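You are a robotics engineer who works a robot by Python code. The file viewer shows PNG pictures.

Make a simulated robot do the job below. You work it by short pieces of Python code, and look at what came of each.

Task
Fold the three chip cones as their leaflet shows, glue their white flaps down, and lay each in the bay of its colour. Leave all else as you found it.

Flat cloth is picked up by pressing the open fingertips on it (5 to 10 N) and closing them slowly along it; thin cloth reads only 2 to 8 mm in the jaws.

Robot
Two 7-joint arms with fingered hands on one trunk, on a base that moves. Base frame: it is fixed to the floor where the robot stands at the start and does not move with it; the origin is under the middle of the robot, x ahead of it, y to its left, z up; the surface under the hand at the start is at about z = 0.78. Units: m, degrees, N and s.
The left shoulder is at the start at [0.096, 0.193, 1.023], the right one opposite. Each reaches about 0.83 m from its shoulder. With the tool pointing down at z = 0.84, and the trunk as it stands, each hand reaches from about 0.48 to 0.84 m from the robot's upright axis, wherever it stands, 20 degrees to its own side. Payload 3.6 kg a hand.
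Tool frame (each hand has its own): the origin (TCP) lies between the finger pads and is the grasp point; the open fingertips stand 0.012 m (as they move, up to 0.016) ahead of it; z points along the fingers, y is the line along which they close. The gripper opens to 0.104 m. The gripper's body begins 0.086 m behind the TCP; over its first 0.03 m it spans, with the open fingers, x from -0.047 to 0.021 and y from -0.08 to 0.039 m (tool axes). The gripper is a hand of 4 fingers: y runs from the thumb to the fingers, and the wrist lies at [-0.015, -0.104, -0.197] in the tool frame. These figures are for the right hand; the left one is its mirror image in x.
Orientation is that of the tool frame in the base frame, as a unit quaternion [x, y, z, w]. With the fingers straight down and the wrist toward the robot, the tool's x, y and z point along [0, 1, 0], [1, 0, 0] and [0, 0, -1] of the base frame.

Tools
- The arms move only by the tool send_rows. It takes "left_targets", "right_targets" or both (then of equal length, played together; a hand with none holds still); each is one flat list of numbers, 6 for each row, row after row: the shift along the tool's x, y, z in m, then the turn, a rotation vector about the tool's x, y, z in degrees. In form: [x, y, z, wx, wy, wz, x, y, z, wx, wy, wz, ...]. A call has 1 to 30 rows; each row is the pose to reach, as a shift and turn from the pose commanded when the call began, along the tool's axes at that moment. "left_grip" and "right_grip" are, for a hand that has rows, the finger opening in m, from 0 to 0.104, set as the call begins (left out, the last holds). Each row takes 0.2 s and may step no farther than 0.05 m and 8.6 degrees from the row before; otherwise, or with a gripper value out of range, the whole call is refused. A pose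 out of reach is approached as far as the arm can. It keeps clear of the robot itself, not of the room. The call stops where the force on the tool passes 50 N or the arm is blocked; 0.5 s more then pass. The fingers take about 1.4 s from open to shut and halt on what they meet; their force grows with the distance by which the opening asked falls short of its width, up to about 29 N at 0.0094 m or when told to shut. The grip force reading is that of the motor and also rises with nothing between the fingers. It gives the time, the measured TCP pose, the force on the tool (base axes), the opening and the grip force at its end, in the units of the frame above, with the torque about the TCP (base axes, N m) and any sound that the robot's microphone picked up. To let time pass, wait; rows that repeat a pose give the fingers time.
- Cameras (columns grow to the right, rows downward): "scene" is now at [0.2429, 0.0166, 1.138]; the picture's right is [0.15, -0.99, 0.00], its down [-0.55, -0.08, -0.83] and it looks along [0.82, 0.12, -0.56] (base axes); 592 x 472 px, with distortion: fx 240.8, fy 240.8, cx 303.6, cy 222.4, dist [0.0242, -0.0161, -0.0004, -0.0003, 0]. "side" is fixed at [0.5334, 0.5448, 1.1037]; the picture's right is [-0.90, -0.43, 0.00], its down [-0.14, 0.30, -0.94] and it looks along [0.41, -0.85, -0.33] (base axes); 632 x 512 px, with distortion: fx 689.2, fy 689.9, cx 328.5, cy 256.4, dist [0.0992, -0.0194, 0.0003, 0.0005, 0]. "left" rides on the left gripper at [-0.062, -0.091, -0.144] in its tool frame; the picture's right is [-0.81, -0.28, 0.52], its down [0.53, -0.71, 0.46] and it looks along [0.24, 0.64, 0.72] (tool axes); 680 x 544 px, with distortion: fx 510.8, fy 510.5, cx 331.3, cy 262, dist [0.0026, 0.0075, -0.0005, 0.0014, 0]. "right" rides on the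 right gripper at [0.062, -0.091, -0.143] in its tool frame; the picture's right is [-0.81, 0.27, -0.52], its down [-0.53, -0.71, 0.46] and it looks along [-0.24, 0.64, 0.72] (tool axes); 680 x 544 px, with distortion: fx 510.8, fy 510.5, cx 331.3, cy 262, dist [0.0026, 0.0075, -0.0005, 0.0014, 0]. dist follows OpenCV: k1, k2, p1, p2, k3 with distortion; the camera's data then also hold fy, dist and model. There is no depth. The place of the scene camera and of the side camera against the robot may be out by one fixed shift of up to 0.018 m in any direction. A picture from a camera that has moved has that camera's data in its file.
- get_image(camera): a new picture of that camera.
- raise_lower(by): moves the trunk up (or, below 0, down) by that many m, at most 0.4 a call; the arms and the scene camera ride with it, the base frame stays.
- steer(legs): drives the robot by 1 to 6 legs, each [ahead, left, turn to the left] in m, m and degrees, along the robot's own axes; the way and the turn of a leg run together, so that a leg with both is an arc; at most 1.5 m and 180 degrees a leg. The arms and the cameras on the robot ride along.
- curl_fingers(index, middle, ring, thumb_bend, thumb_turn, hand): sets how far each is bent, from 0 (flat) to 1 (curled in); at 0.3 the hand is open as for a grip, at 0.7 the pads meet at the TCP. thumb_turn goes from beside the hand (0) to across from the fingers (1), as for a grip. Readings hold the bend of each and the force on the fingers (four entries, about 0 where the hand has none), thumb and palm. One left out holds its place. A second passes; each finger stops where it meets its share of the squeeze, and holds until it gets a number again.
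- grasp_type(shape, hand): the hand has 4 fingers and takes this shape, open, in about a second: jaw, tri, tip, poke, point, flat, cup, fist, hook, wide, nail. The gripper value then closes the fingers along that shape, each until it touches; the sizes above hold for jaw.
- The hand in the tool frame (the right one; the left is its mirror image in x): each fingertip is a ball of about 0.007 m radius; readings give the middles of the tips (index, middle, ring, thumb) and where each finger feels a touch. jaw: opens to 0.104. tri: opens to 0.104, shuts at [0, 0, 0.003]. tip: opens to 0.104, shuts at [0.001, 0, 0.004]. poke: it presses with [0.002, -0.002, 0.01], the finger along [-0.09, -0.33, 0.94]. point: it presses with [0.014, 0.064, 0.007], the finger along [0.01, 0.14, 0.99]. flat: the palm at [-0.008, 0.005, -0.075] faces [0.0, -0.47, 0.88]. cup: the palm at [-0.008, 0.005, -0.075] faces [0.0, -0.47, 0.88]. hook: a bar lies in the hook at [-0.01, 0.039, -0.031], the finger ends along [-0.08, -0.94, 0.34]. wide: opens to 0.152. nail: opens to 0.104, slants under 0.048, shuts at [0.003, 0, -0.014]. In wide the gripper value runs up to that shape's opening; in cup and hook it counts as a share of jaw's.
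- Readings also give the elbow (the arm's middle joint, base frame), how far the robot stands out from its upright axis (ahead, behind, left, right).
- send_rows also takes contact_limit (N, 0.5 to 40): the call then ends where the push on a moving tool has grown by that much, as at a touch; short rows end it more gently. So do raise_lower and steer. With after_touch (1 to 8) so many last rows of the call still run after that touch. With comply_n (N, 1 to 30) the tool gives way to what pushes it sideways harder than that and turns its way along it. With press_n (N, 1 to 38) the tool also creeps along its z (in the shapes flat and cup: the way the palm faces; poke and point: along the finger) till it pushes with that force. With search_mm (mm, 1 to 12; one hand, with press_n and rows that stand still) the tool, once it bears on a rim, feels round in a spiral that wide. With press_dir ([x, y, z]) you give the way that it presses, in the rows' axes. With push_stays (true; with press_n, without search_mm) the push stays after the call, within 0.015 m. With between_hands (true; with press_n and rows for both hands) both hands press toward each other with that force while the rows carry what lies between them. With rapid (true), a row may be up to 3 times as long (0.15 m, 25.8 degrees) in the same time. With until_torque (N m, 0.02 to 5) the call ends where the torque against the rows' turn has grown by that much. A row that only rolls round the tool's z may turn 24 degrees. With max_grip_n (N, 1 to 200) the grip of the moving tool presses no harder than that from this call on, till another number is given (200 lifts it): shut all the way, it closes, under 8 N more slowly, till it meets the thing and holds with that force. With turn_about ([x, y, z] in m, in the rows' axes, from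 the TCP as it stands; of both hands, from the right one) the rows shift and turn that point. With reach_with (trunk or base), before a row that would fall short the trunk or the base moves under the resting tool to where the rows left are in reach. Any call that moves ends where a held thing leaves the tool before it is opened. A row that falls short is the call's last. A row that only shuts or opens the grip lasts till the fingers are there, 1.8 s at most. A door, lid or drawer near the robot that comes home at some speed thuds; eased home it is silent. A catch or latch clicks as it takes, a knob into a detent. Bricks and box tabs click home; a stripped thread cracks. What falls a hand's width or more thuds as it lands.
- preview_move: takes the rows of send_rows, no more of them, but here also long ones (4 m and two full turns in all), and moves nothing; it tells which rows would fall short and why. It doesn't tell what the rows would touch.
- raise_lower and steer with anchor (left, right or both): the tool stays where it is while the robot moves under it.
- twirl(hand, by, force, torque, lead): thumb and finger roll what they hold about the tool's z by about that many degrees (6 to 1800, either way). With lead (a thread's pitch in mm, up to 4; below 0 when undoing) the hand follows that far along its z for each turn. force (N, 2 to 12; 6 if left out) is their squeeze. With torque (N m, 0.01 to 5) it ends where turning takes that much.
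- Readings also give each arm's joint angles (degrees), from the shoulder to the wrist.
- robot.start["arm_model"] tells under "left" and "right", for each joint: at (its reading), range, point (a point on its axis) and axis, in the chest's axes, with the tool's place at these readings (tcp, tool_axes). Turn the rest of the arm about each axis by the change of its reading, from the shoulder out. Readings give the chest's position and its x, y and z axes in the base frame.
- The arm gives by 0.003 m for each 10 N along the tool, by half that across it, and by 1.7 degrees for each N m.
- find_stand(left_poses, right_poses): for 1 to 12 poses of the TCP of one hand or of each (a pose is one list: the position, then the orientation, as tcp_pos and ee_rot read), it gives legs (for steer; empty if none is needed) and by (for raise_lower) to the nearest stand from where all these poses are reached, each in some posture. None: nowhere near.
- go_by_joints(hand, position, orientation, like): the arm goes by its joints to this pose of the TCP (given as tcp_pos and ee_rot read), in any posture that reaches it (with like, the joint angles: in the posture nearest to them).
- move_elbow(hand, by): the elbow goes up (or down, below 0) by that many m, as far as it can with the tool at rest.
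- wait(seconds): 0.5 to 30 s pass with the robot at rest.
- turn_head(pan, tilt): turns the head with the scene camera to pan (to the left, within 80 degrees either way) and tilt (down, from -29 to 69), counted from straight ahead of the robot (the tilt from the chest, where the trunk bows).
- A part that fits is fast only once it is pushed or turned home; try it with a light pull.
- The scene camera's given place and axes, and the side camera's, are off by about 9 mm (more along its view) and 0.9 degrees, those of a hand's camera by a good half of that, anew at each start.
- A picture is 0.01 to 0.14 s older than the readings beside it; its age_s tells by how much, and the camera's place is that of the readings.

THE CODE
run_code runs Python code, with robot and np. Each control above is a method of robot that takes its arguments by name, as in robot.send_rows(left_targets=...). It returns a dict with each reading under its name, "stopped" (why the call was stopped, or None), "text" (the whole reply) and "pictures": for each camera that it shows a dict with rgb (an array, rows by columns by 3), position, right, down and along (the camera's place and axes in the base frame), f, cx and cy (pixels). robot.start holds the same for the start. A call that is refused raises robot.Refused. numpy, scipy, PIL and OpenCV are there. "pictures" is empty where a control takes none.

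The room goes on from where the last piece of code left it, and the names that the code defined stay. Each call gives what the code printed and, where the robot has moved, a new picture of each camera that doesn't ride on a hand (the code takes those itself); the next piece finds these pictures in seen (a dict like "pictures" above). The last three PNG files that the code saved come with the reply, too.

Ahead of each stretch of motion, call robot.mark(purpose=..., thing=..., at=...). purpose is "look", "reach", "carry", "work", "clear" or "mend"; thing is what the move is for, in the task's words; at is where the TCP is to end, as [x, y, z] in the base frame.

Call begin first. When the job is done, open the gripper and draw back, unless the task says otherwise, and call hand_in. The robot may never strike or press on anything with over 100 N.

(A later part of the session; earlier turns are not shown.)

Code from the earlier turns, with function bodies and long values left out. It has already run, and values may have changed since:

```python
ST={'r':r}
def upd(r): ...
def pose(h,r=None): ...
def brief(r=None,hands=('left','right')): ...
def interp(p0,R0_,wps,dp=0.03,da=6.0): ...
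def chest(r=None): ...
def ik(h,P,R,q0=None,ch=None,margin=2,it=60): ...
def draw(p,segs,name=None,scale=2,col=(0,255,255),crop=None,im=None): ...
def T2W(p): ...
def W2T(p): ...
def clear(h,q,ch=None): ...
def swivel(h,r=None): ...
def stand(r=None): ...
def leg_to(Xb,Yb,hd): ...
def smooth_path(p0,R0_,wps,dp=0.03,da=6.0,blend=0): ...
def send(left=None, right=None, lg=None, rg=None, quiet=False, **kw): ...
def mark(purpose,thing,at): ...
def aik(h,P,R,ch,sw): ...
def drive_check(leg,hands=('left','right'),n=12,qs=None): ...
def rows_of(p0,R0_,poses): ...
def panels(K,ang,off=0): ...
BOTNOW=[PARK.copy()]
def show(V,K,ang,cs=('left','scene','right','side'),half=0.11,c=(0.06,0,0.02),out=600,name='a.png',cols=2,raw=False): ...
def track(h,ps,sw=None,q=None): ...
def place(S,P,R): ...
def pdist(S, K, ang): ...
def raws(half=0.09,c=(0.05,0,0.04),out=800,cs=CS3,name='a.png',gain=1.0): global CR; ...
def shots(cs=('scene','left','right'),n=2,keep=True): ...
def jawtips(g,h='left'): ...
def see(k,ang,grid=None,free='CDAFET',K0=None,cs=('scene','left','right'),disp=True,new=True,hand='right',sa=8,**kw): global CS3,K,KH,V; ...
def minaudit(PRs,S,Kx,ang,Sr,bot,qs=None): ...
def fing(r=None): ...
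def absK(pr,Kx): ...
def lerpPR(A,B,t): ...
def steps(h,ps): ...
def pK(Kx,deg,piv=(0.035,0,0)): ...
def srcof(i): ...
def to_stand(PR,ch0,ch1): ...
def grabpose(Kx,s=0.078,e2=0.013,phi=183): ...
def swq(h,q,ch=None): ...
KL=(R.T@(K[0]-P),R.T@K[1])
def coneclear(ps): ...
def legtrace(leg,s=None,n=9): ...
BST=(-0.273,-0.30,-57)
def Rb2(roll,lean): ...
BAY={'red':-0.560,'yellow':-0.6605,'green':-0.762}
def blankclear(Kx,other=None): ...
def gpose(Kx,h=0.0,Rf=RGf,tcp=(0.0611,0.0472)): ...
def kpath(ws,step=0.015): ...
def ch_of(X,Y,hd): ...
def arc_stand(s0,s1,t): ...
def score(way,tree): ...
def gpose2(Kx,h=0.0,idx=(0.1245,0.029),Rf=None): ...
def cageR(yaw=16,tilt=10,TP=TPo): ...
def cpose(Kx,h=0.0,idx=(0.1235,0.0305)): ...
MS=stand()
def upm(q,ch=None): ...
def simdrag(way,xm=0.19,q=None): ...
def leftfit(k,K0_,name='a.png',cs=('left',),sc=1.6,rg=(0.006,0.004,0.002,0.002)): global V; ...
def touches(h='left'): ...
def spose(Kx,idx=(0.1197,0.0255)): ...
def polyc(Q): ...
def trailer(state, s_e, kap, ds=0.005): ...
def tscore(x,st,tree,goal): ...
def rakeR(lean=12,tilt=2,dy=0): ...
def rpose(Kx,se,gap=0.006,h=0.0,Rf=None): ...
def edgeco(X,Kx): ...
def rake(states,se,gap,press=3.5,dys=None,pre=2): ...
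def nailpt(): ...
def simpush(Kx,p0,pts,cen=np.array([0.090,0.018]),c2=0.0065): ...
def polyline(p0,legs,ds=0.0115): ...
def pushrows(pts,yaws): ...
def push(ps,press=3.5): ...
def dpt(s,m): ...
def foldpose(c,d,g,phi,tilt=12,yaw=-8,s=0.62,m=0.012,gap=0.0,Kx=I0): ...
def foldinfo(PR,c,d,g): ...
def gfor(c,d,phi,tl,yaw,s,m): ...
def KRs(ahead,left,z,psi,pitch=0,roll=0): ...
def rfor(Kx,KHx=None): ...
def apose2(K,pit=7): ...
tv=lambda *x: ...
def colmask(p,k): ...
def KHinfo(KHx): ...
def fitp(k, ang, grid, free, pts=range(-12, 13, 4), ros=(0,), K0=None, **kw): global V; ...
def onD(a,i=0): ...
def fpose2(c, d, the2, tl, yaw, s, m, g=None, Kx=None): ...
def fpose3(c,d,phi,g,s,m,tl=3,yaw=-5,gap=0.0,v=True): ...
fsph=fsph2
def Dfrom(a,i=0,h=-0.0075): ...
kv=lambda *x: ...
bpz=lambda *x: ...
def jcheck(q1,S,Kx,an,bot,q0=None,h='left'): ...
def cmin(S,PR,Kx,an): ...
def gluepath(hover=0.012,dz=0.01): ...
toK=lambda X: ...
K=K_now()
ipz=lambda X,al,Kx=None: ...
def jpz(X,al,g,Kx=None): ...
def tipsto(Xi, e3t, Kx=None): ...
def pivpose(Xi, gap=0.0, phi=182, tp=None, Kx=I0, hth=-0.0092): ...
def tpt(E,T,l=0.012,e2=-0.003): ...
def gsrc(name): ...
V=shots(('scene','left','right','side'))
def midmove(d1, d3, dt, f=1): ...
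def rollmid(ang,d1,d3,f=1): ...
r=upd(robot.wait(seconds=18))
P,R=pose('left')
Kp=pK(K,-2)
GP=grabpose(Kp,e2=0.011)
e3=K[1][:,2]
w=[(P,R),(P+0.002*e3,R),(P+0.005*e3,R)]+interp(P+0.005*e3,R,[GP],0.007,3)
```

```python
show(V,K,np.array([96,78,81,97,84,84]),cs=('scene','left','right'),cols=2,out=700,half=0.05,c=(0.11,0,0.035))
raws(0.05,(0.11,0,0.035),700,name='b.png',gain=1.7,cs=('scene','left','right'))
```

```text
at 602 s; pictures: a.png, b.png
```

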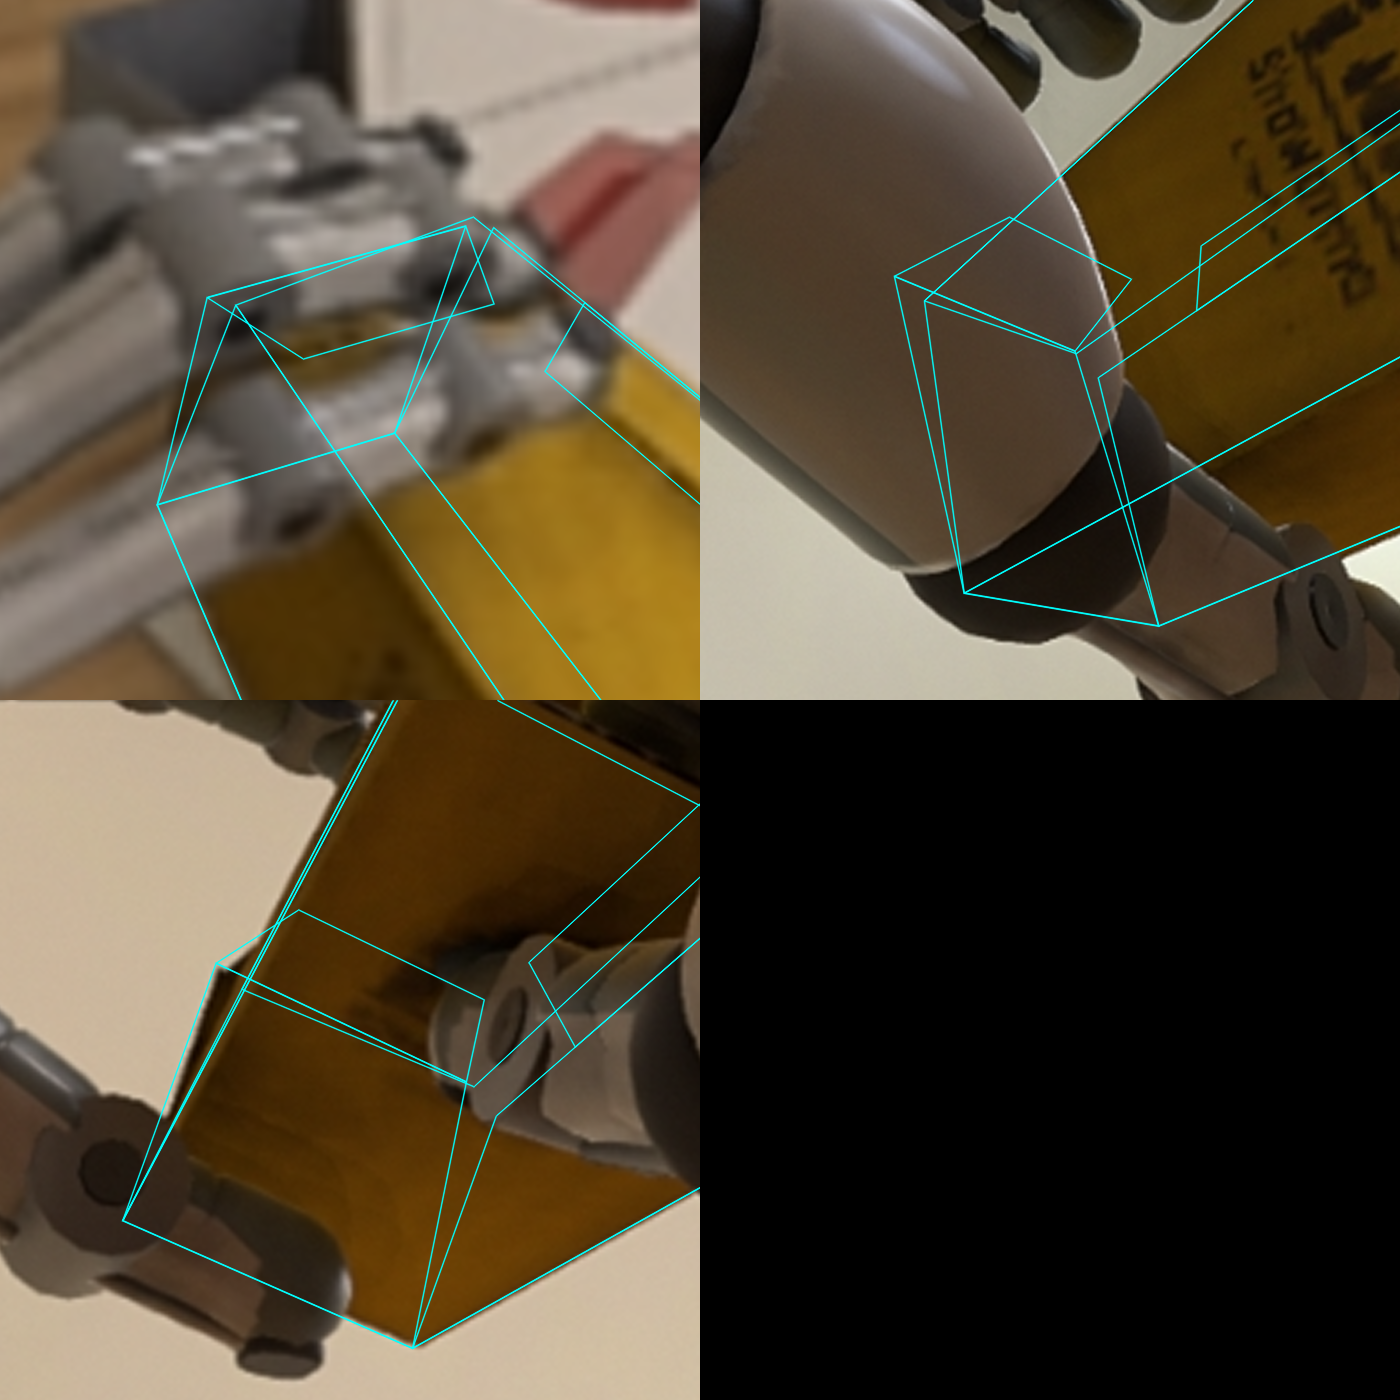

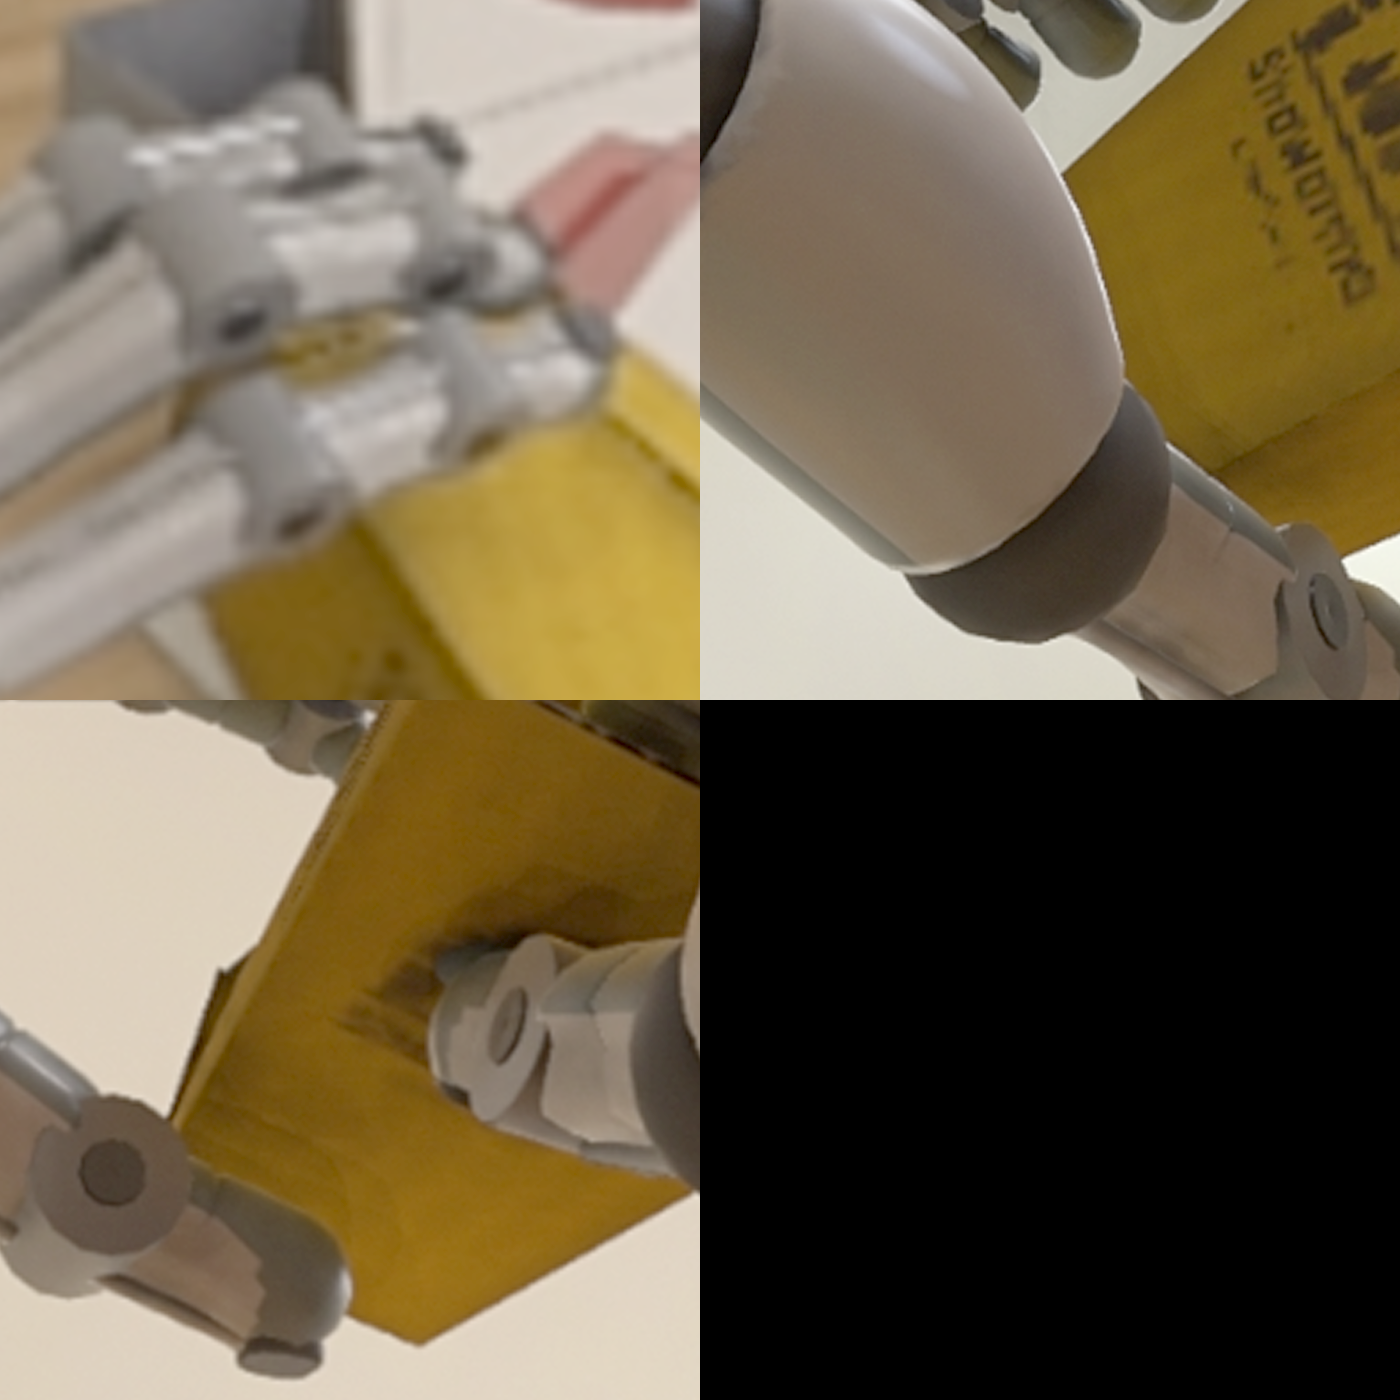

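```python
AYF=np.array([96,78,81,97,84,84.])
GP=grabpose(K,e2=0.011)
mark('reach','yellow chip cone',GP[0])
r=send(left=interp(*pose('left'),[(*GP,2)],0.01,3)+[GP]*5,lg=0.04,max_grip_n=6)
a=see('yellow',AYF,half=0.10,c=(0.07,0,0.03),free='CDA'); fing(); print(r['left_fingertips'])
```

```text
t 603.1 stopped: None
  left p [0.5339, -0.0501, 1.007] q [0.682, -0.238, -0.081, 0.686] F [1.0, 0.0, 0.3] open 0.0472 gf 6.0 ff [3.5, 1.1, 1.0, 0.0, 5.5, 0.0] J [75.6, 42.3, -70.0, 103.8, 40.5, 39.5, 3.2] elb [0.7483, 0.3837, 0.9553]
  > left joints allow a turn about the tool's z of: [150.0, -110.0]
fit [37, 27, 28] inl 0.93 ang {'C': 96.9, 'D': 78.5, 'A': 81.2, 'F': 97.0, 'E': 84.0, 'T': 84.0} sd [1.  0.6 0.5 0.8 1.  1.1]
in hand (array([ 0.0318,  0.0024, -0.0009]), array([-6. ,  6. , -1.5]))
  left bend [0.52, 0.53, 0.53, 0.51, 1.0] ff [3.5, 1.1, 1.0, 0.0, 5.5, 0.0] tips in K [[0.0739, 0.0074, 0.0549], [0.0915, 0.0065, 0.0528], [0.1082, 0.011, 0.0506], [0.0727, 0.0107, -0.007]] touch [[-0.0059, 0.0248, 0.0042], [0.0098, 0.023, 0.0042], [0.0264, 0.0242, -0.0007], [-0.0008, -0.0285, 0.0018]]
  right bend [0.7, 0.7, 0.35, 0.71, 1.0] ff [13.7, 5.1, 0.0, 0.0, 18.8, 0.0] tips in K [[0.0351, 0.0083, 0.0033], [0.0362, -0.0087, 0.0056], [0.0291, -0.0271, 0.0518], [0.0346, 0.0026, -0.0069]] touch [[0.0056, 0.0001, 0.0035], [-0.0119, 0.001, 0.003], None, [0.0006, -0.0006, 0.0025]]
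[[-0.0064, 0.0291, 0.0034], [0.0113, 0.029, 0.0044], [0.0282, 0.0285, 0.0], [-0.0006, -0.0327, 0.0026]]
at 603 s; pictures: scene, side, a.png
```

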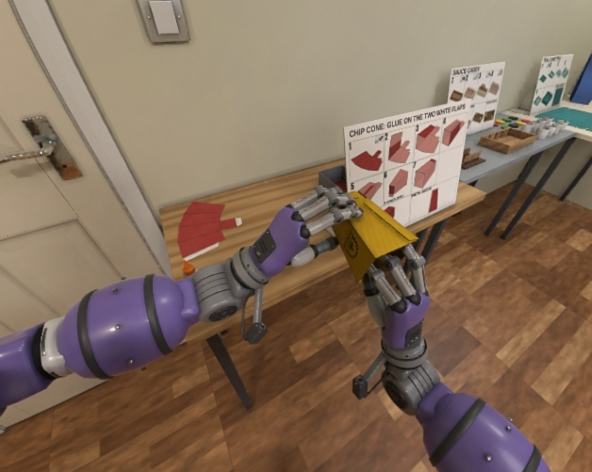

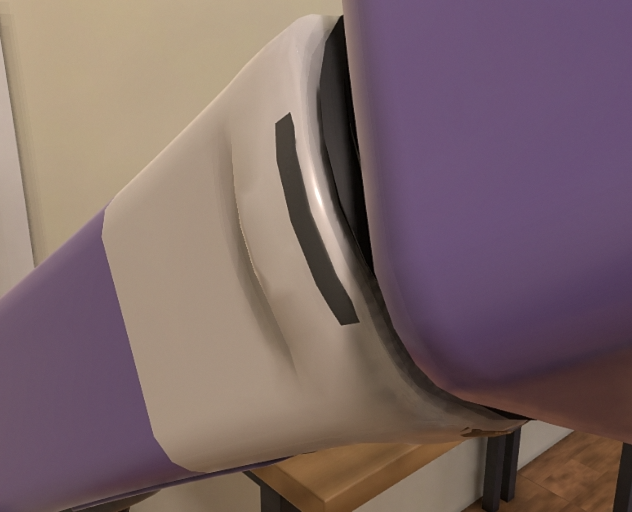

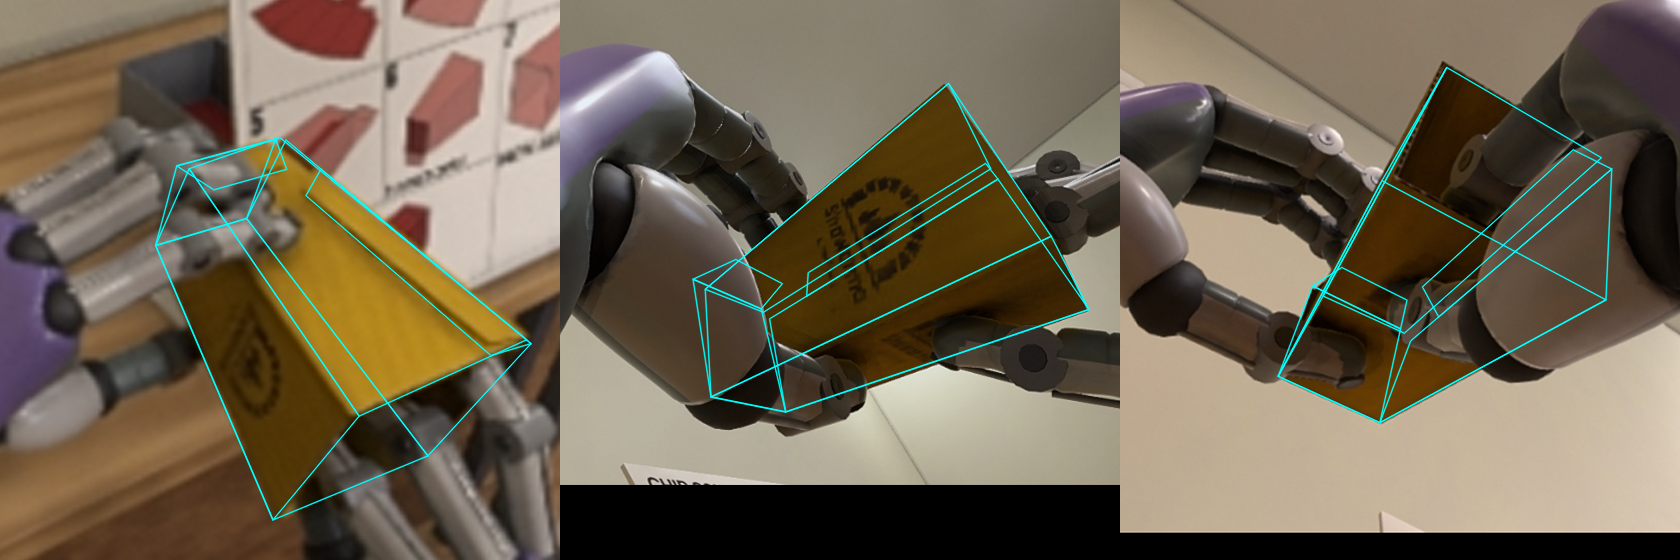

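```python
P,R=pose('right'); e1=K[1][:,0]; tgt=(P-0.075*e1,R)
S2=fsph('right',jawtips(0.022,'right'))[0]
w=[(P,R),(P,R),(P-0.006*e1,R)]+interp(P-0.006*e1,R,[tgt],0.018,5)
cl=[round(min(v.min() for v in pdist(place(S2,*x),K,a).values()),4) for x in w]; print(cl,track('right',w)[-1])
assert min(cl)>-0.002
mark('clear','yellow chip cone',tgt[0])
r=send(right=w,rg=0.022); print(r['left_finger forces'])
a=see('yellow',AYF,K0=K,hand=None,half=0.10,c=(0.07,0,0.03),free='CDA')
P,R=pose('left'); KLg=KL; KL=(R.T@(K[0]-P),R.T@K[1]); print(KL,KLg)
```

```text
[np.float64(-0.0025), np.float64(-0.0025), np.float64(-0.0014), np.float64(0.0015), np.float64(0.0052), np.float64(0.0178), np.float64(0.032)] (array([ 31.0212,  34.4028, -40.6021,  98.9939,  27.3985,  75.6718,  -4.1331]), np.float64(2.544015709553429e-06))
Traceback (most recent call last):
  File "code331", line 6, in <module>
    assert min(cl)>-0.002
           ^^^^^^^^^^^^^^
AssertionError
at 603 s; pictures: none, as the robot has not moved
```

```python
P,R=pose('right'); e1,e2=K[1][:,0],K[1][:,1]; tgt=(P-0.075*e1+0.003*e2,R)
P1=P-0.006*e1+0.003*e2
w=[(P,R),(P+0.001*e2,R),(P1,R)]+interp(P1,R,[tgt],0.018,5)
cl=[round(float(min(v.min() for v in pdist(place(S2,*x),K,a).values())),4) for x in w]; print(cl)
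mark('clear','yellow chip cone',tgt[0])
r=send(right=w,rg=0.022); print(r['left_finger forces'])
a=see('yellow',AYF,K0=K,hand=None,half=0.10,c=(0.07,0,0.03),free='CDA')
P,R=pose('left'); KLg=KL; KL=(R.T@(K[0]-P),R.T@K[1]); print(KL,KLg)
```

```text
[-0.0025, -0.0015, 0.0013, 0.0044, 0.0077, 0.0178, 0.032]
t 606.0 stopped: None
  right p [0.4379, -0.009, 0.9437] q [0.44, 0.309, 0.475, 0.697] F [-0.2, 0.5, 0.0] open 0.0231 gf 0.0 ff [0.0, 0.0, 0.1, 0.0, 0.0, 0.0] J [31.2, 34.4, -41.3, 99.2, 27.7, 75.5, -5.0] elb [0.0489, 0.1119, 0.86]
  > right joints allow a turn about the tool's z of: [140.0, -160.0]
[3.6, 0.9, 1.4, 0.0, 5.9, 0.0]
fit [51, 30, 33] inl 0.91 ang {'C': 94.8, 'D': 81.7, 'A': 83.1, 'F': 97.0, 'E': 84.0, 'T': 84.0} sd [0.5 0.4 0.3 0.5 0.9 0.9]
(array([-0.0735, -0.0337,  0.0153]), array([[ 0.9943,  0.0117, -0.1062],
       [ 0.1066, -0.0408,  0.9935],
       [ 0.0073, -0.9991, -0.0418]])) (array([-0.0744, -0.0305,  0.0143]), array([[ 0.9962,  0.0158, -0.0852],
       [ 0.0858, -0.0366,  0.9956],
       [ 0.0127, -0.9992, -0.0378]]))
at 606 s; pictures: scene, side, a.png
```

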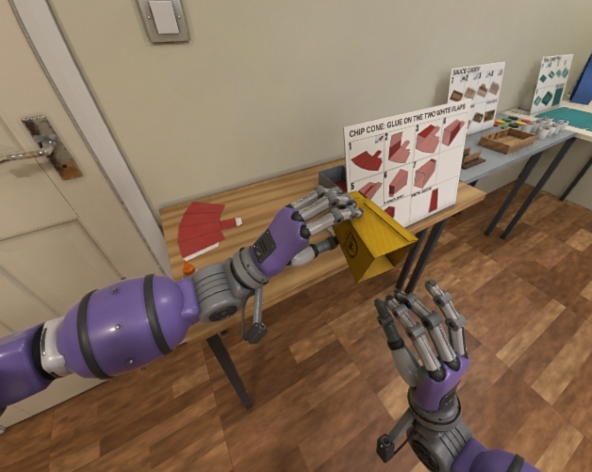

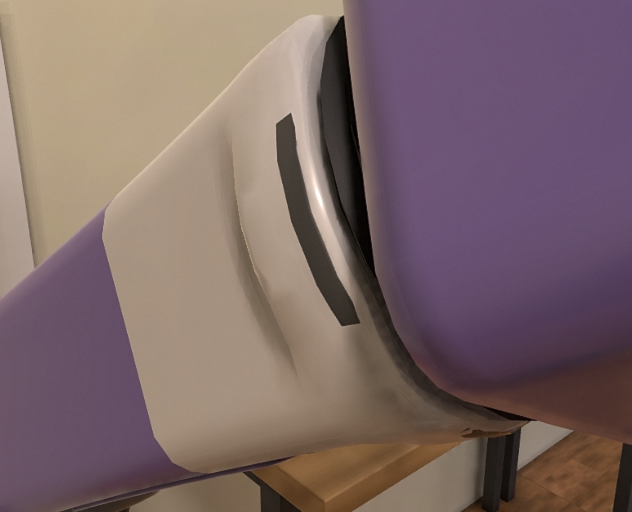

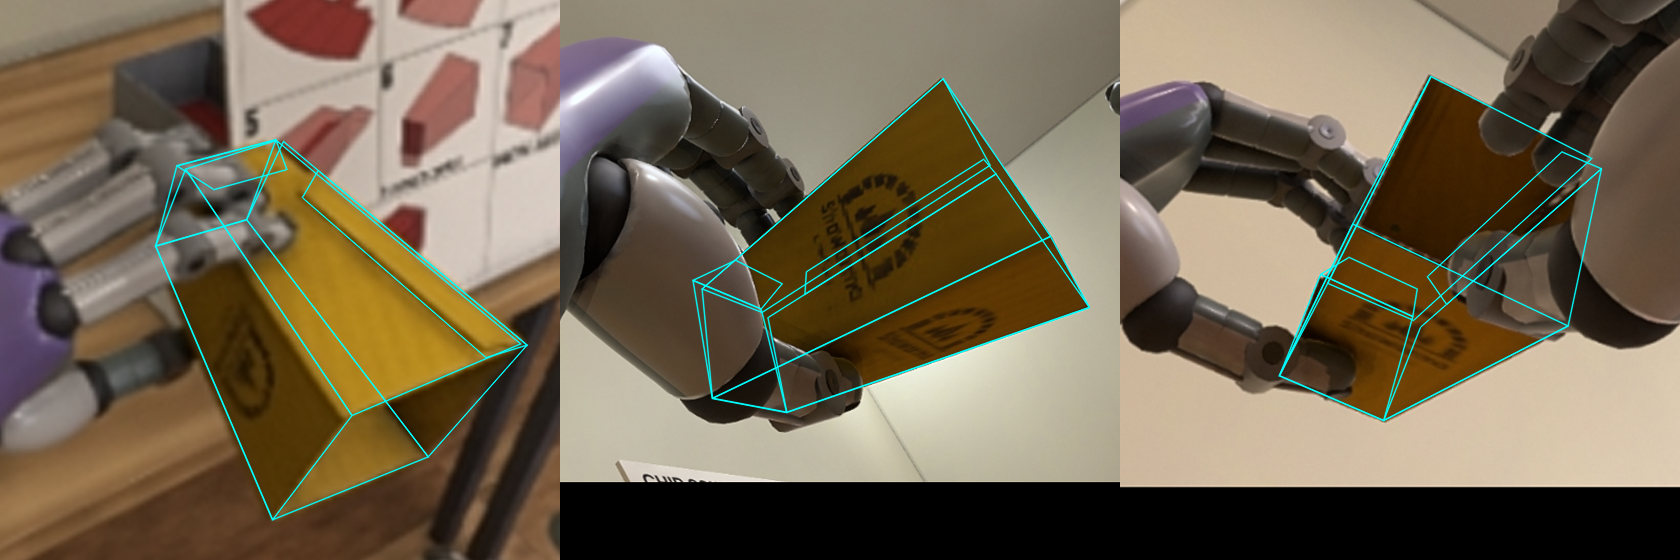

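```python
for n in ('conepts','coneclear','drive_check','leg_to','swq','minaudit'): print(gsrc(n))
print(stand(),BST,MS)
G0=pose('left')
PLy=(T2W([0.260,BAY['yellow'],0.064]),Rb2(-4.5,-8))
for t in (0.5,0.65,0.8,0.9,1.0):
    s=arc_stand(stand(),BST,t); ch=ch_of(*s); row=[]
    for roll,lean in ((-4.5,-8),(-8,-4),(0,-8)):
      for sw in (35,50,65,80):
        sol=[(q,mg) for q,mg in aik('left',PLy[0],Rb2(roll,lean),ch,sw) if mg>2 and q[5]<0 and q[1]<110]
        row.append(round(min(v for k,v in clear('left',sol[0][0],ch).items() if k in('leaf','wall','table')),3) if sol else -1)
    print(t,s.round(3),[float(x) for x in row])
```

```text
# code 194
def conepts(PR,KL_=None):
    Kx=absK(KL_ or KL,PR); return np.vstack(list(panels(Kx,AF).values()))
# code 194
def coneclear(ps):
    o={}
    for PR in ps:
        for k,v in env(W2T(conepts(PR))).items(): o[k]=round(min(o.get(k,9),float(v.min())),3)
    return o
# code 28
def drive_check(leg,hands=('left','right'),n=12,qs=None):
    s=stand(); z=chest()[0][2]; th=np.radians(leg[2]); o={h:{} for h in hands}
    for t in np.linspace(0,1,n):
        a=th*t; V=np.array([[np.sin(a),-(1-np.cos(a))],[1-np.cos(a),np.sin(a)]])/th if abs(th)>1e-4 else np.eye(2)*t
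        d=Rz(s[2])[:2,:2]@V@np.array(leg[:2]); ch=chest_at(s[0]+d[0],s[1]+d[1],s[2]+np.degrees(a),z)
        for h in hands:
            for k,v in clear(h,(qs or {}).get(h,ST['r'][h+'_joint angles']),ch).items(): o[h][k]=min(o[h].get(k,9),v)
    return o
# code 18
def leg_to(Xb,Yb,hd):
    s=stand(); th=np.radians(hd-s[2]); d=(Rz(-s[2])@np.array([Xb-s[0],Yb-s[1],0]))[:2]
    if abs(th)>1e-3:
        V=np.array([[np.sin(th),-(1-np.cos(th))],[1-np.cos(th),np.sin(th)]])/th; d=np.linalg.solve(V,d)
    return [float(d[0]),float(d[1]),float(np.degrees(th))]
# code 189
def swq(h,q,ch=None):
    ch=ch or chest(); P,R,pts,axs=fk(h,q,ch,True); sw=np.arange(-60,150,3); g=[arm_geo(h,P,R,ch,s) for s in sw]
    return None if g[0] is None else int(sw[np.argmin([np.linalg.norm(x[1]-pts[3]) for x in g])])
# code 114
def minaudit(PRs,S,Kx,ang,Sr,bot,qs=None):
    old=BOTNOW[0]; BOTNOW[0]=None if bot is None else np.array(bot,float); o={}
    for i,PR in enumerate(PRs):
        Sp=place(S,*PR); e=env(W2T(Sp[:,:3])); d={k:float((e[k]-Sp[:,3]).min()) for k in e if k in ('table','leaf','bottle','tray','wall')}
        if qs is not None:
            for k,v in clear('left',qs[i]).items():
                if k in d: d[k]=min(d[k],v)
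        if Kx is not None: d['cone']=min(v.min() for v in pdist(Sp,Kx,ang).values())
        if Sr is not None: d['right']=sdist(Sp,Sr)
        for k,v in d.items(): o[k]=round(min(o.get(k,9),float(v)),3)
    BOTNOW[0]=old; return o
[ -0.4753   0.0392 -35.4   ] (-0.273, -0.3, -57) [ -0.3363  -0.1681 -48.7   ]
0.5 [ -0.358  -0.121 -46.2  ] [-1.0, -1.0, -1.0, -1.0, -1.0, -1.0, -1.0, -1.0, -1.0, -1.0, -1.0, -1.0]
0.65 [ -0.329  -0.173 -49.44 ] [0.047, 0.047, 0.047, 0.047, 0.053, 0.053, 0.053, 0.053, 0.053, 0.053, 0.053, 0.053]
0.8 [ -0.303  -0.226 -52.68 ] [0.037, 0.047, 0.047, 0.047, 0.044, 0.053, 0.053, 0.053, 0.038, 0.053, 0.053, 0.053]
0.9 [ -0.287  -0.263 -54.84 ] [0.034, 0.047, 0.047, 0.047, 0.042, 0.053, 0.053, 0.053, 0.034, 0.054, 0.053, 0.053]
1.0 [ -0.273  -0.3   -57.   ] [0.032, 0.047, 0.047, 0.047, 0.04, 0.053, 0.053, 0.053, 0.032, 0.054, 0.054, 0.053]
at 606 s; pictures: none, as the robot has not moved
```

```python
for n in ('rpose','push','pushrows','polyline','nailpt','simpush','blankclear','leftfit','apose2','bpose','kpath'): print(gsrc(n))
```

```text
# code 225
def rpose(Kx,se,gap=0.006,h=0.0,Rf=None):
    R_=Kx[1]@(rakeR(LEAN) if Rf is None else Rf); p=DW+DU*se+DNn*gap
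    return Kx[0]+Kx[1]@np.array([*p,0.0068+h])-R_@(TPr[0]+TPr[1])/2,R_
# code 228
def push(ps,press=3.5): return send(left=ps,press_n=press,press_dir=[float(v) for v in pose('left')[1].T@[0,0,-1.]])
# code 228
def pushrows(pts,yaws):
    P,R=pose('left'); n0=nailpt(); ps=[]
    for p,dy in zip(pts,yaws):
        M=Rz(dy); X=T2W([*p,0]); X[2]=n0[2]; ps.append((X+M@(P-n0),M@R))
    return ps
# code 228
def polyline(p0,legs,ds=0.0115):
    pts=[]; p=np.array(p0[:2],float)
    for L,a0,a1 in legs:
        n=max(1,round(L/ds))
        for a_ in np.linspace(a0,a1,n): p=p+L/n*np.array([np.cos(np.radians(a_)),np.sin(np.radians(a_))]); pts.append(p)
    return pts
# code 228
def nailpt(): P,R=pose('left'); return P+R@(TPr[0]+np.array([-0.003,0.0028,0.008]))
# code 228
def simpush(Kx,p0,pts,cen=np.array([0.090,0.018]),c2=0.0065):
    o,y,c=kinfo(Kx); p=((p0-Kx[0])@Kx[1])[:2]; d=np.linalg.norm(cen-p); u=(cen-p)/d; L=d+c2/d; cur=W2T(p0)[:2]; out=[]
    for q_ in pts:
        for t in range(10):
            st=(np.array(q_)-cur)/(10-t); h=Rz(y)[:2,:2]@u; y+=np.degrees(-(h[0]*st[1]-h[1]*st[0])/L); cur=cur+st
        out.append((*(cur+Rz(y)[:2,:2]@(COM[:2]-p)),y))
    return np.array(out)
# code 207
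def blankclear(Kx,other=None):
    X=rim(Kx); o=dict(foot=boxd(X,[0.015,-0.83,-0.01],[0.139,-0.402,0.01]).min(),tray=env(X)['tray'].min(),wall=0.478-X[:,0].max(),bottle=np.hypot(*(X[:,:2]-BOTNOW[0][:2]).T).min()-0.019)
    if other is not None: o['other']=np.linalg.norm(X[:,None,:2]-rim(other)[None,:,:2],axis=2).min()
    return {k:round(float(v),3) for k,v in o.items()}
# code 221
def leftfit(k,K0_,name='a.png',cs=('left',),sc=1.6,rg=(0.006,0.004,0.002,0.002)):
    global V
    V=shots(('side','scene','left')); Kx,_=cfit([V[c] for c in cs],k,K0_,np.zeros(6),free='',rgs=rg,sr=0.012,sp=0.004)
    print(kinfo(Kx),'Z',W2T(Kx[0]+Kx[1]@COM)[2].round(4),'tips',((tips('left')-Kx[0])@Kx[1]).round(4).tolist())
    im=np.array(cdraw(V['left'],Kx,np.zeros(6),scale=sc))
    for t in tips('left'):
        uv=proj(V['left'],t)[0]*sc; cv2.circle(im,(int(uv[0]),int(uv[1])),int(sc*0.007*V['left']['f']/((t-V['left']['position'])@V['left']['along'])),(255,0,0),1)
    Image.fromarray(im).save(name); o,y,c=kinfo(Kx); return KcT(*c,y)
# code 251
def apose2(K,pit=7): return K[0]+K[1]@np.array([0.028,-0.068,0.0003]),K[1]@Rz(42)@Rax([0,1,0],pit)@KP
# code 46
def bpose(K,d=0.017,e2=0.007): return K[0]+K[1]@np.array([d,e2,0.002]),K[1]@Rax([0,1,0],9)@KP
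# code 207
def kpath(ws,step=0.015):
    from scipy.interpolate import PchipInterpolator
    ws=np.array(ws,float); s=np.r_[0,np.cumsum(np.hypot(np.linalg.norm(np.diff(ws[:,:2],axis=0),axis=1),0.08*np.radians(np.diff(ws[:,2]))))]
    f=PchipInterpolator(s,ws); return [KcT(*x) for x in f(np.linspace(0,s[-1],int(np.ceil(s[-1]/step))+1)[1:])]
at 606 s; pictures: none, as the robot has not moved
```

```python
chW=chest(); G0=pose('left'); SLc=fsph('left')[0]; Sr=place(fsph('right')[0],*pose('right'))
for t in (0.7,0.78):
  M2=arc_stand(stand(),BST,t); ch2=ch_of(*M2); print('M2',M2.round(3),legtrace(leg_to(*M2))[-1])
  for Pc in ([0.27,-0.46,0.19],[0.26,-0.52,0.18],[0.28,-0.40,0.19]):
    CB=(T2W(Pc),Rb2(-12,-4)); CW=to_stand(CB,ch2,chW)
    for Pm,fr in (([0.04,-0.19,0.215],0.66),([0.06,-0.2,0.22],0.55)):
        M=(T2W(Pm),lerpPR(G0,CW,fr)[1]); psS=smooth_path(*G0,[M,CW],0.035,7.5,2); tl=track('left',psS); qc=tl[-1][0]
        ma=minaudit(psS,SLc,None,None,Sr,BOTNOW[0],[q for q,e in tl]); cc=coneclear(psS); dc=drive_check(leg_to(*M2),qs={'left':qc})
        cd=coneclear([to_stand(CW,chW,ch_of(*arc_stand(stand(),M2,u))) for u in np.linspace(0.1,1,10)])
        pb=smooth_path(*CB,[(T2W([0.26,BAY['yellow']+0.03,0.145]),Rb2(-8,-7)),(T2W([0.26,BAY['yellow'],0.115]),Rb2(-6,-8)),PLy],0.03,6,1); q=qc.copy(); o=[];E=0
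        for P_,R_ in pb:
            q,e,a_=ik('left',P_,R_,q,ch2); o.append(clear('left',q,ch2)['leaf']); E=max(E,e)
        print(Pc,W2T(CW[0]).round(2),len(psS),qc.round(),'sw',swq('left',qc),round(max(e for q,e in tl),3),'swing',min(ma.values()),min(cc.values()),'drive',min(dc['left'].values()),min(dc['right'].values()),min(cd.values()),'bay',min(o),round(E,4),q.round())
```

```text
M2 [ -0.32   -0.191 -50.52 ] [0.144, 0.341]
[0.27, -0.46, 0.19] [ 0.16 -0.07  0.19] 14 [107.  70. -70.  97.  95. -49. -17.] sw 81 0.0 swing 0.06 0.019 drive 0.14 0.176 0.055 bay 0.047 0.0 [106.  26. -77.  51.  82. -44. -20.]
[0.27, -0.46, 0.19] [ 0.16 -0.07  0.19] 11 [ 164.   62. -145.   97.  -52.   26.  148.] sw 114 0.0 swing 0.053 0.019 drive 0.14 0.176 0.055 bay 0.047 0.0 [ 127.   21. -131.   51.  -44.   24.  147.]
[0.26, -0.52, 0.18] [ 0.17 -0.13  0.18] 13 [109.  60. -72.  92.  89. -49. -12.] sw 81 0.0 swing 0.06 0.076 drive 0.132 0.176 0.055 bay 0.047 0.0 [106.  26. -78.  51.  82. -44. -20.]
[0.26, -0.52, 0.18] [ 0.17 -0.13  0.18] 11 [ 157.   50. -144.   92.  -44.   20.  147.] sw 123 0.0 swing 0.053 0.076 drive 0.132 0.176 0.055 bay 0.047 0.0 [ 128.   21. -134.   51.  -39.   23.  145.]
[0.28, -0.4, 0.19] [ 0.16 -0.01  0.19] 15 [104.  80. -68. 101. 103. -49. -25.] sw 84 0.0 swing 0.06 0.02 drive 0.147 0.176 0.017 bay 0.047 0.0 [106.  26. -76.  51.  81. -45. -21.]
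[0.28, -0.4, 0.19] [ 0.16 -0.01  0.19] 13 [ 168.   74. -145.   99.  -55.   34.  143.] sw 105 0.009 swing 0.053 0.018 drive 0.141 0.176 0.017 bay 0.047 0.0 [ 127.   22. -130.   51.  -45.   24.  148.]
M2 [ -0.306  -0.219 -52.248] [0.103, 0.352]
[0.27, -0.46, 0.19] [ 0.15 -0.02  0.19] 14 [ 94.  78. -56. 105.  95. -50. -16.] sw 81 0.0 swing 0.058 0.021 drive 0.139 0.174 0.018 bay 0.047 0.0 [ 99.  36. -67.  68.  70. -49. -12.]
[0.27, -0.46, 0.19] [ 0.15 -0.02  0.19] 12 [ 168.   74. -143.  105.  -68.   32.  158.] sw 102 0.0 swing 0.054 0.021 drive 0.139 0.174 0.018 bay 0.047 0.0 [ 133.   30. -134.   68.  -60.   18.  163.]
[0.26, -0.52, 0.18] [ 0.15 -0.08  0.18] 13 [ 97.  67. -59. 100.  86. -52.  -9.] sw 78 0.0 swing 0.06 0.034 drive 0.124 0.174 0.056 bay 0.047 0.0 [ 99.  36. -68.  68.  70. -49. -12.]
[0.26, -0.52, 0.18] [ 0.15 -0.08  0.18] 11 [ 162.   60. -144.  100.  -62.   22.  161.] sw 114 0.0 swing 0.054 0.034 drive 0.124 0.174 0.056 bay 0.047 0.0 [ 133.   30. -135.   68.  -57.   17.  162.]
[0.28, -0.4, 0.19] [0.14 0.04 0.19] 16 [ 89.  89. -54. 108. 106. -46. -26.] sw 87 0.0 swing 0.059 0.031 drive 0.146 0.174 0.017 bay 0.047 0.0 [ 97.  35. -65.  68.  68. -50. -12.]
[0.28, -0.4, 0.19] [0.14 0.04 0.19] 14 [ 168.   89. -135.  108.  -72.   45.  153.] sw 90 0.0 swing 0.054 0.031 drive 0.146 0.174 0.017 bay 0.047 0.0 [ 131.   31. -131.   68.  -64.   20.  166.]
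at 606 s; pictures: none, as the robot has not moved
```

```python
M2=arc_stand(stand(),BST,0.7); ch2=ch_of(*M2)
CB=(T2W([0.26,-0.52,0.18]),Rb2(-12,-4)); CW=to_stand(CB,ch2,chW)
M=(T2W([0.04,-0.19,0.215]),lerpPR(G0,CW,0.66)[1]); psS=smooth_path(*G0,[M,CW],0.035,7.5,2); print(steps('left',psS))
mark('carry','yellow chip cone',PLy[0])
r=send(left=psS); dc=drive_check(leg_to(*M2)); print(dc,swivel('left'))
if not r['stopped'] and min(dc['left'].values())>0.045 and abs(r['left_joint angles'][4]-89)<30:
    r=upd(robot.steer(legs=[leg_to(*M2)])); brief(); print(stand(),W2T(pose('left')[0]))
V=shots(('scene','left'))
def traylines(z=0.061):
    L=[]
    for y in (-0.5095,-0.610,-0.711,-0.812): L.append((T2W([0.157,y,z]),T2W([0.329,y,z])))
    for x in (0.157,0.329): L.append((T2W([x,-0.5095,z]),T2W([x,-0.812,z])))
    return L
draw(V['left'],traylines(),'a.png',scale=1.5)
```

```text
(np.float64(0.03), np.float64(6.7))
t 609.3 stopped: None
  left p [0.8305, -0.0023, 0.9586] q [0.993, -0.052, 0.027, 0.106] F [0.7, -0.6, 0.3] open 0.0463 gf 6.1 ff [3.7, 0.9, 1.0, 0.1, 5.6, 0.0] J [109.2, 59.5, -73.0, 90.7, 90.0, -47.9, -13.0] elb [0.799, 0.4223, 1.1017]
  > left joints allow a turn about the tool's z of: [90.0, -190.0]
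{'left': {'table': 0.237, 'wall': 0.165, 'leaf': 0.148, 'tray': 0.18, 'leg': 0.275, 'bottle': 0.132}, 'right': {'table': 0.176, 'wall': 0.627, 'leaf': 0.177, 'tray': 0.308, 'leg': 0.324, 'bottle': 0.355}} 82
t 611.5 stopped: None
  left p [0.7671, -0.3994, 0.9583] q [0.977, -0.183, 0.014, 0.11] F [0.5, 0.8, -0.1] open 0.0463 gf 6.0 ff [3.7, 0.9, 1.0, 0.0, 5.6, 0.1] J [109.2, 59.6, -73.0, 90.8, 89.9, -47.8, -12.8] elb [0.8544, 0.0195, 1.0984]
  right p [0.387, -0.3021, 0.9438] q [0.477, 0.248, 0.379, 0.753] F [-0.6, -0.3, 0.7] open 0.0224 gf 0.1 ff [0.1, 0.0, 0.0, 0.0, 0.0, 0.0] J [31.3, 34.3, -41.4, 99.0, 27.7, 75.6, -4.9] elb [0.0412, -0.0819, 0.8576]
[ -0.3245  -0.1823 -50.7   ] [ 0.2554 -0.5221  0.1793]
at 612 s; pictures: scene, side, a.png
```

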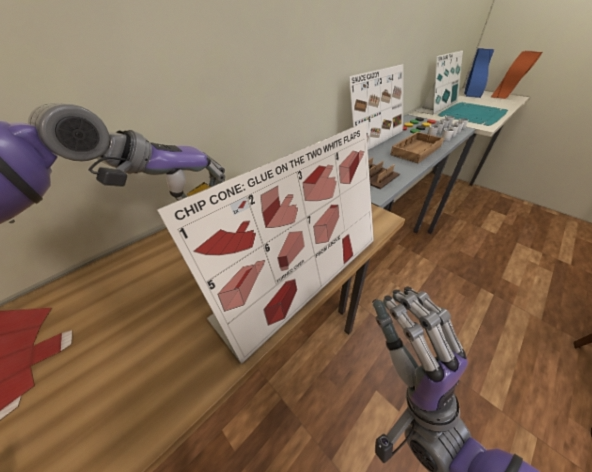

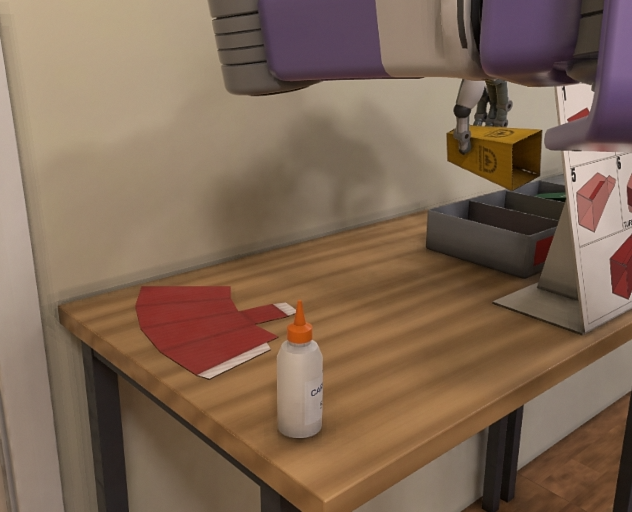

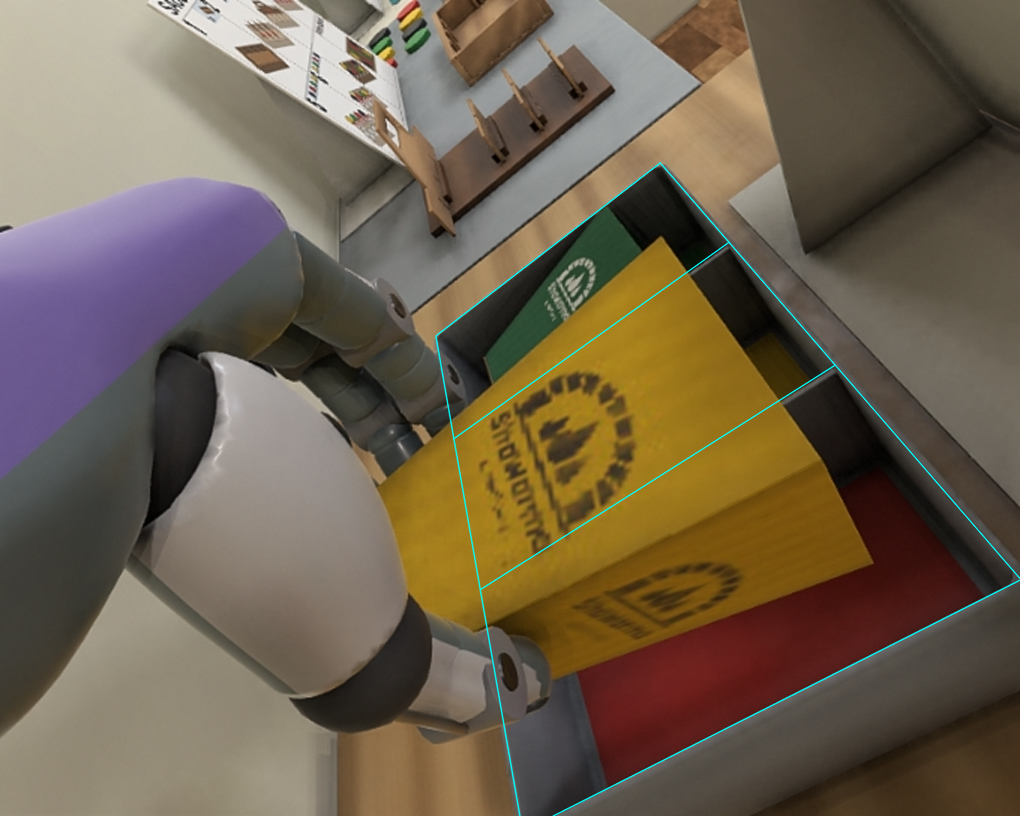

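```python
def conepts(PR,KL_=None):
    Kx=absK(KL_ or KL,PR); return np.vstack(list(panels(Kx,ACUR).values()))
ACUR=np.array([94.8,81.7,83.1,97,84,84])
tp=np.array(ST['r']['left_fingertips']); tpo=tp.copy(); tpo[:3,1]+=0.004; tpo[3,1]-=0.004; So=fsph('left',tpo)[0]
def bayscan(k,X=0.26):
    out=[]; ys=(BAY[k]+0.0503,BAY[k]-0.0503)
    for roll in (-9,-6,-3,0,3,6):
        for lean in (-8,-4,0,4):
            R=Rb2(roll,lean)
            for dy in np.arange(-0.008,0.0081,0.002):
                for z in np.arange(0.044,0.07,0.002):
                    PR=(T2W([X,BAY[k]+dy,z]),R); S=place(So,*PR); S[:,:3]=W2T(S[:,:3]); cp=W2T(conepts(PR))
                    fc=min(float((np.hypot(S[:,1]-y,np.maximum(S[:,2]-0.061,0))-S[:,3]-0.0015).min()) for y in ys)
                    cc=min(ys[0]-cp[:,1].max(),cp[:,1].min()-ys[1])
                    if fc>0.002 and cc>0.008 and cp[:,2].min()>0.005: out.append((round(float(cp[:,2].mean()),4),round(float(cp[:,2].min()),4),roll,lean,round(dy,3),round(z,3),round(fc,4),round(float(cc),4)))
    return sorted(out)
ob=bayscan('yellow')
for o in ob[:12]: print(o)
cp=W2T(conepts(PLy)); print(cp.min(0),cp.max(0),cp[:,2].mean()); S=place(So,*PLy); S[:,:3]=W2T(S[:,:3]); print([round(float((np.hypot(S[:,1]-y,np.maximum(S[:,2]-0.061,0))-S[:,3]-0.0015).min()),4) for y in (BAY['yellow']+0.0503,BAY['yellow']-0.0503)])
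print(W2T(panels(absK(KL,PLy),ACUR)['A']))
```

```text
(0.0442, 0.0061, 0, -4, np.float64(0.0), np.float64(0.064), 0.003, 0.0141)
(0.0444, 0.0111, 0, 0, np.float64(0.0), np.float64(0.064), 0.0023, 0.0141)
(0.0447, 0.008, -3, -4, np.float64(-0.002), np.float64(0.064), 0.0028, 0.0093)
(0.0447, 0.008, -3, -4, np.float64(0.0), np.float64(0.064), 0.003, 0.0113)
(0.0448, 0.0129, -3, 0, np.float64(-0.002), np.float64(0.064), 0.0023, 0.0096)
(0.0448, 0.0129, -3, 0, np.float64(0.0), np.float64(0.064), 0.003, 0.0116)
(0.0451, 0.0182, -3, 4, np.float64(0.0), np.float64(0.064), 0.003, 0.0118)
(0.0459, 0.0064, 3, -4, np.float64(0.0), np.float64(0.066), 0.0025, 0.0152)
(0.0462, 0.0081, 0, -4, np.float64(-0.002), np.float64(0.066), 0.0026, 0.0121)
(0.0462, 0.0081, 0, -4, np.float64(0.0), np.float64(0.066), 0.0032, 0.0141)
(0.0464, 0.0131, 0, 0, np.float64(-0.002), np.float64(0.066), 0.0021, 0.0121)
(0.0464, 0.0131, 0, 0, np.float64(0.0), np.float64(0.066), 0.0032, 0.0141)
[ 0.1848 -0.7012  0.0034] [ 0.3054 -0.6249  0.0782] 0.0447922922284912
[0.0022, 0.0056]
[[ 0.1948 -0.6992  0.0043]
 [ 0.3054 -0.6848  0.0316]
 [ 0.3046 -0.6423  0.0311]
 [ 0.1936 -0.6328  0.0034]]
at 612 s; pictures: none, as the robot has not moved
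```

```python
PLy=(T2W([0.260,BAY['yellow'],0.0635]),Rb2(-1.5,-5))
ps=smooth_path(*pose('left'),[(T2W([0.26,BAY['yellow']+0.035,0.150]),Rb2(-7,-5)),(T2W([0.260,BAY['yellow']+0.001,0.122]),Rb2(-3,-5)),(T2W([0.260,BAY['yellow'],0.080]),Rb2(-1.5,-5)),PLy],0.022,4,1)
tl=track('left',ps); print(len(ps),max(e for q,e in tl),tl[-1][0].round(),min(clear('left',q)['leaf'] for q,e in tl))
for PR in ps:
    cp=W2T(conepts(PR)); lo=cp[cp[:,2]<0.066]; print(W2T(PR[0]).round(3),cp[:,2].min().round(3),(lo[:,1].min().round(3),lo[:,1].max().round(3)) if len(lo) else '')
t=robot.preview_move(left_targets=rows_of(*pose('left'),ps))['text']; print(t[:200])
if t.startswith('every'):
    mark('carry','yellow chip cone',PLy[0])
    r=send(left=ps); print(W2T(pose('left')[0]))
    V=shots(('side','left')); draw(V['left'],traylines(),'a.png',scale=1.4)
```

```text
11 4.050630721171727e-05 [108.  22. -77.  40.  89. -49. -28.] 0.059
[ 0.256 -0.543  0.173] 0.115 
[ 0.257 -0.563  0.168] 0.109 
[ 0.258 -0.584  0.162] 0.103 
[ 0.259 -0.605  0.156] 0.097 
[ 0.26  -0.623  0.149] 0.091 
[ 0.26  -0.637  0.141] 0.083 
[ 0.26  -0.648  0.131] 0.074 
[ 0.26  -0.657  0.119] 0.062 (np.float64(-0.694), np.float64(-0.627))
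[ 0.26  -0.66   0.101] 0.043 (np.float64(-0.698), np.float64(-0.63))
[ 0.26  -0.66   0.081] 0.023 (np.float64(-0.698), np.float64(-0.63))
[ 0.26  -0.661  0.064] 0.005 (np.float64(-0.698), np.float64(-0.63))
every row is in reach
left fingertips at the last pose, as now bent (base frame): [[0.705, -0.555, 0.838], [0.721, -0.561, 0.839], [0.736, -0.566, 0.845], [0.733, -0.498, 0.838]]
t 614.3 stopped: None
  left p [0.7229, -0.5288, 0.8417] q [0.982, -0.185, 0.042, 0.022] F [0.0, 0.3, 0.5] open 0.0467 gf 6.0 ff [3.9, 1.1, 0.9, 0.0, 5.7, 0.0] J [107.8, 21.8, -77.3, 40.5, 88.9, -48.5, -28.6] elb [0.7297, -0.1405, 1.0665]
  > left joints allow a turn about the tool's z of: [10.0, -90.0]
[ 0.2607 -0.6587  0.0627]
at 614 s; pictures: scene, side, a.png
```

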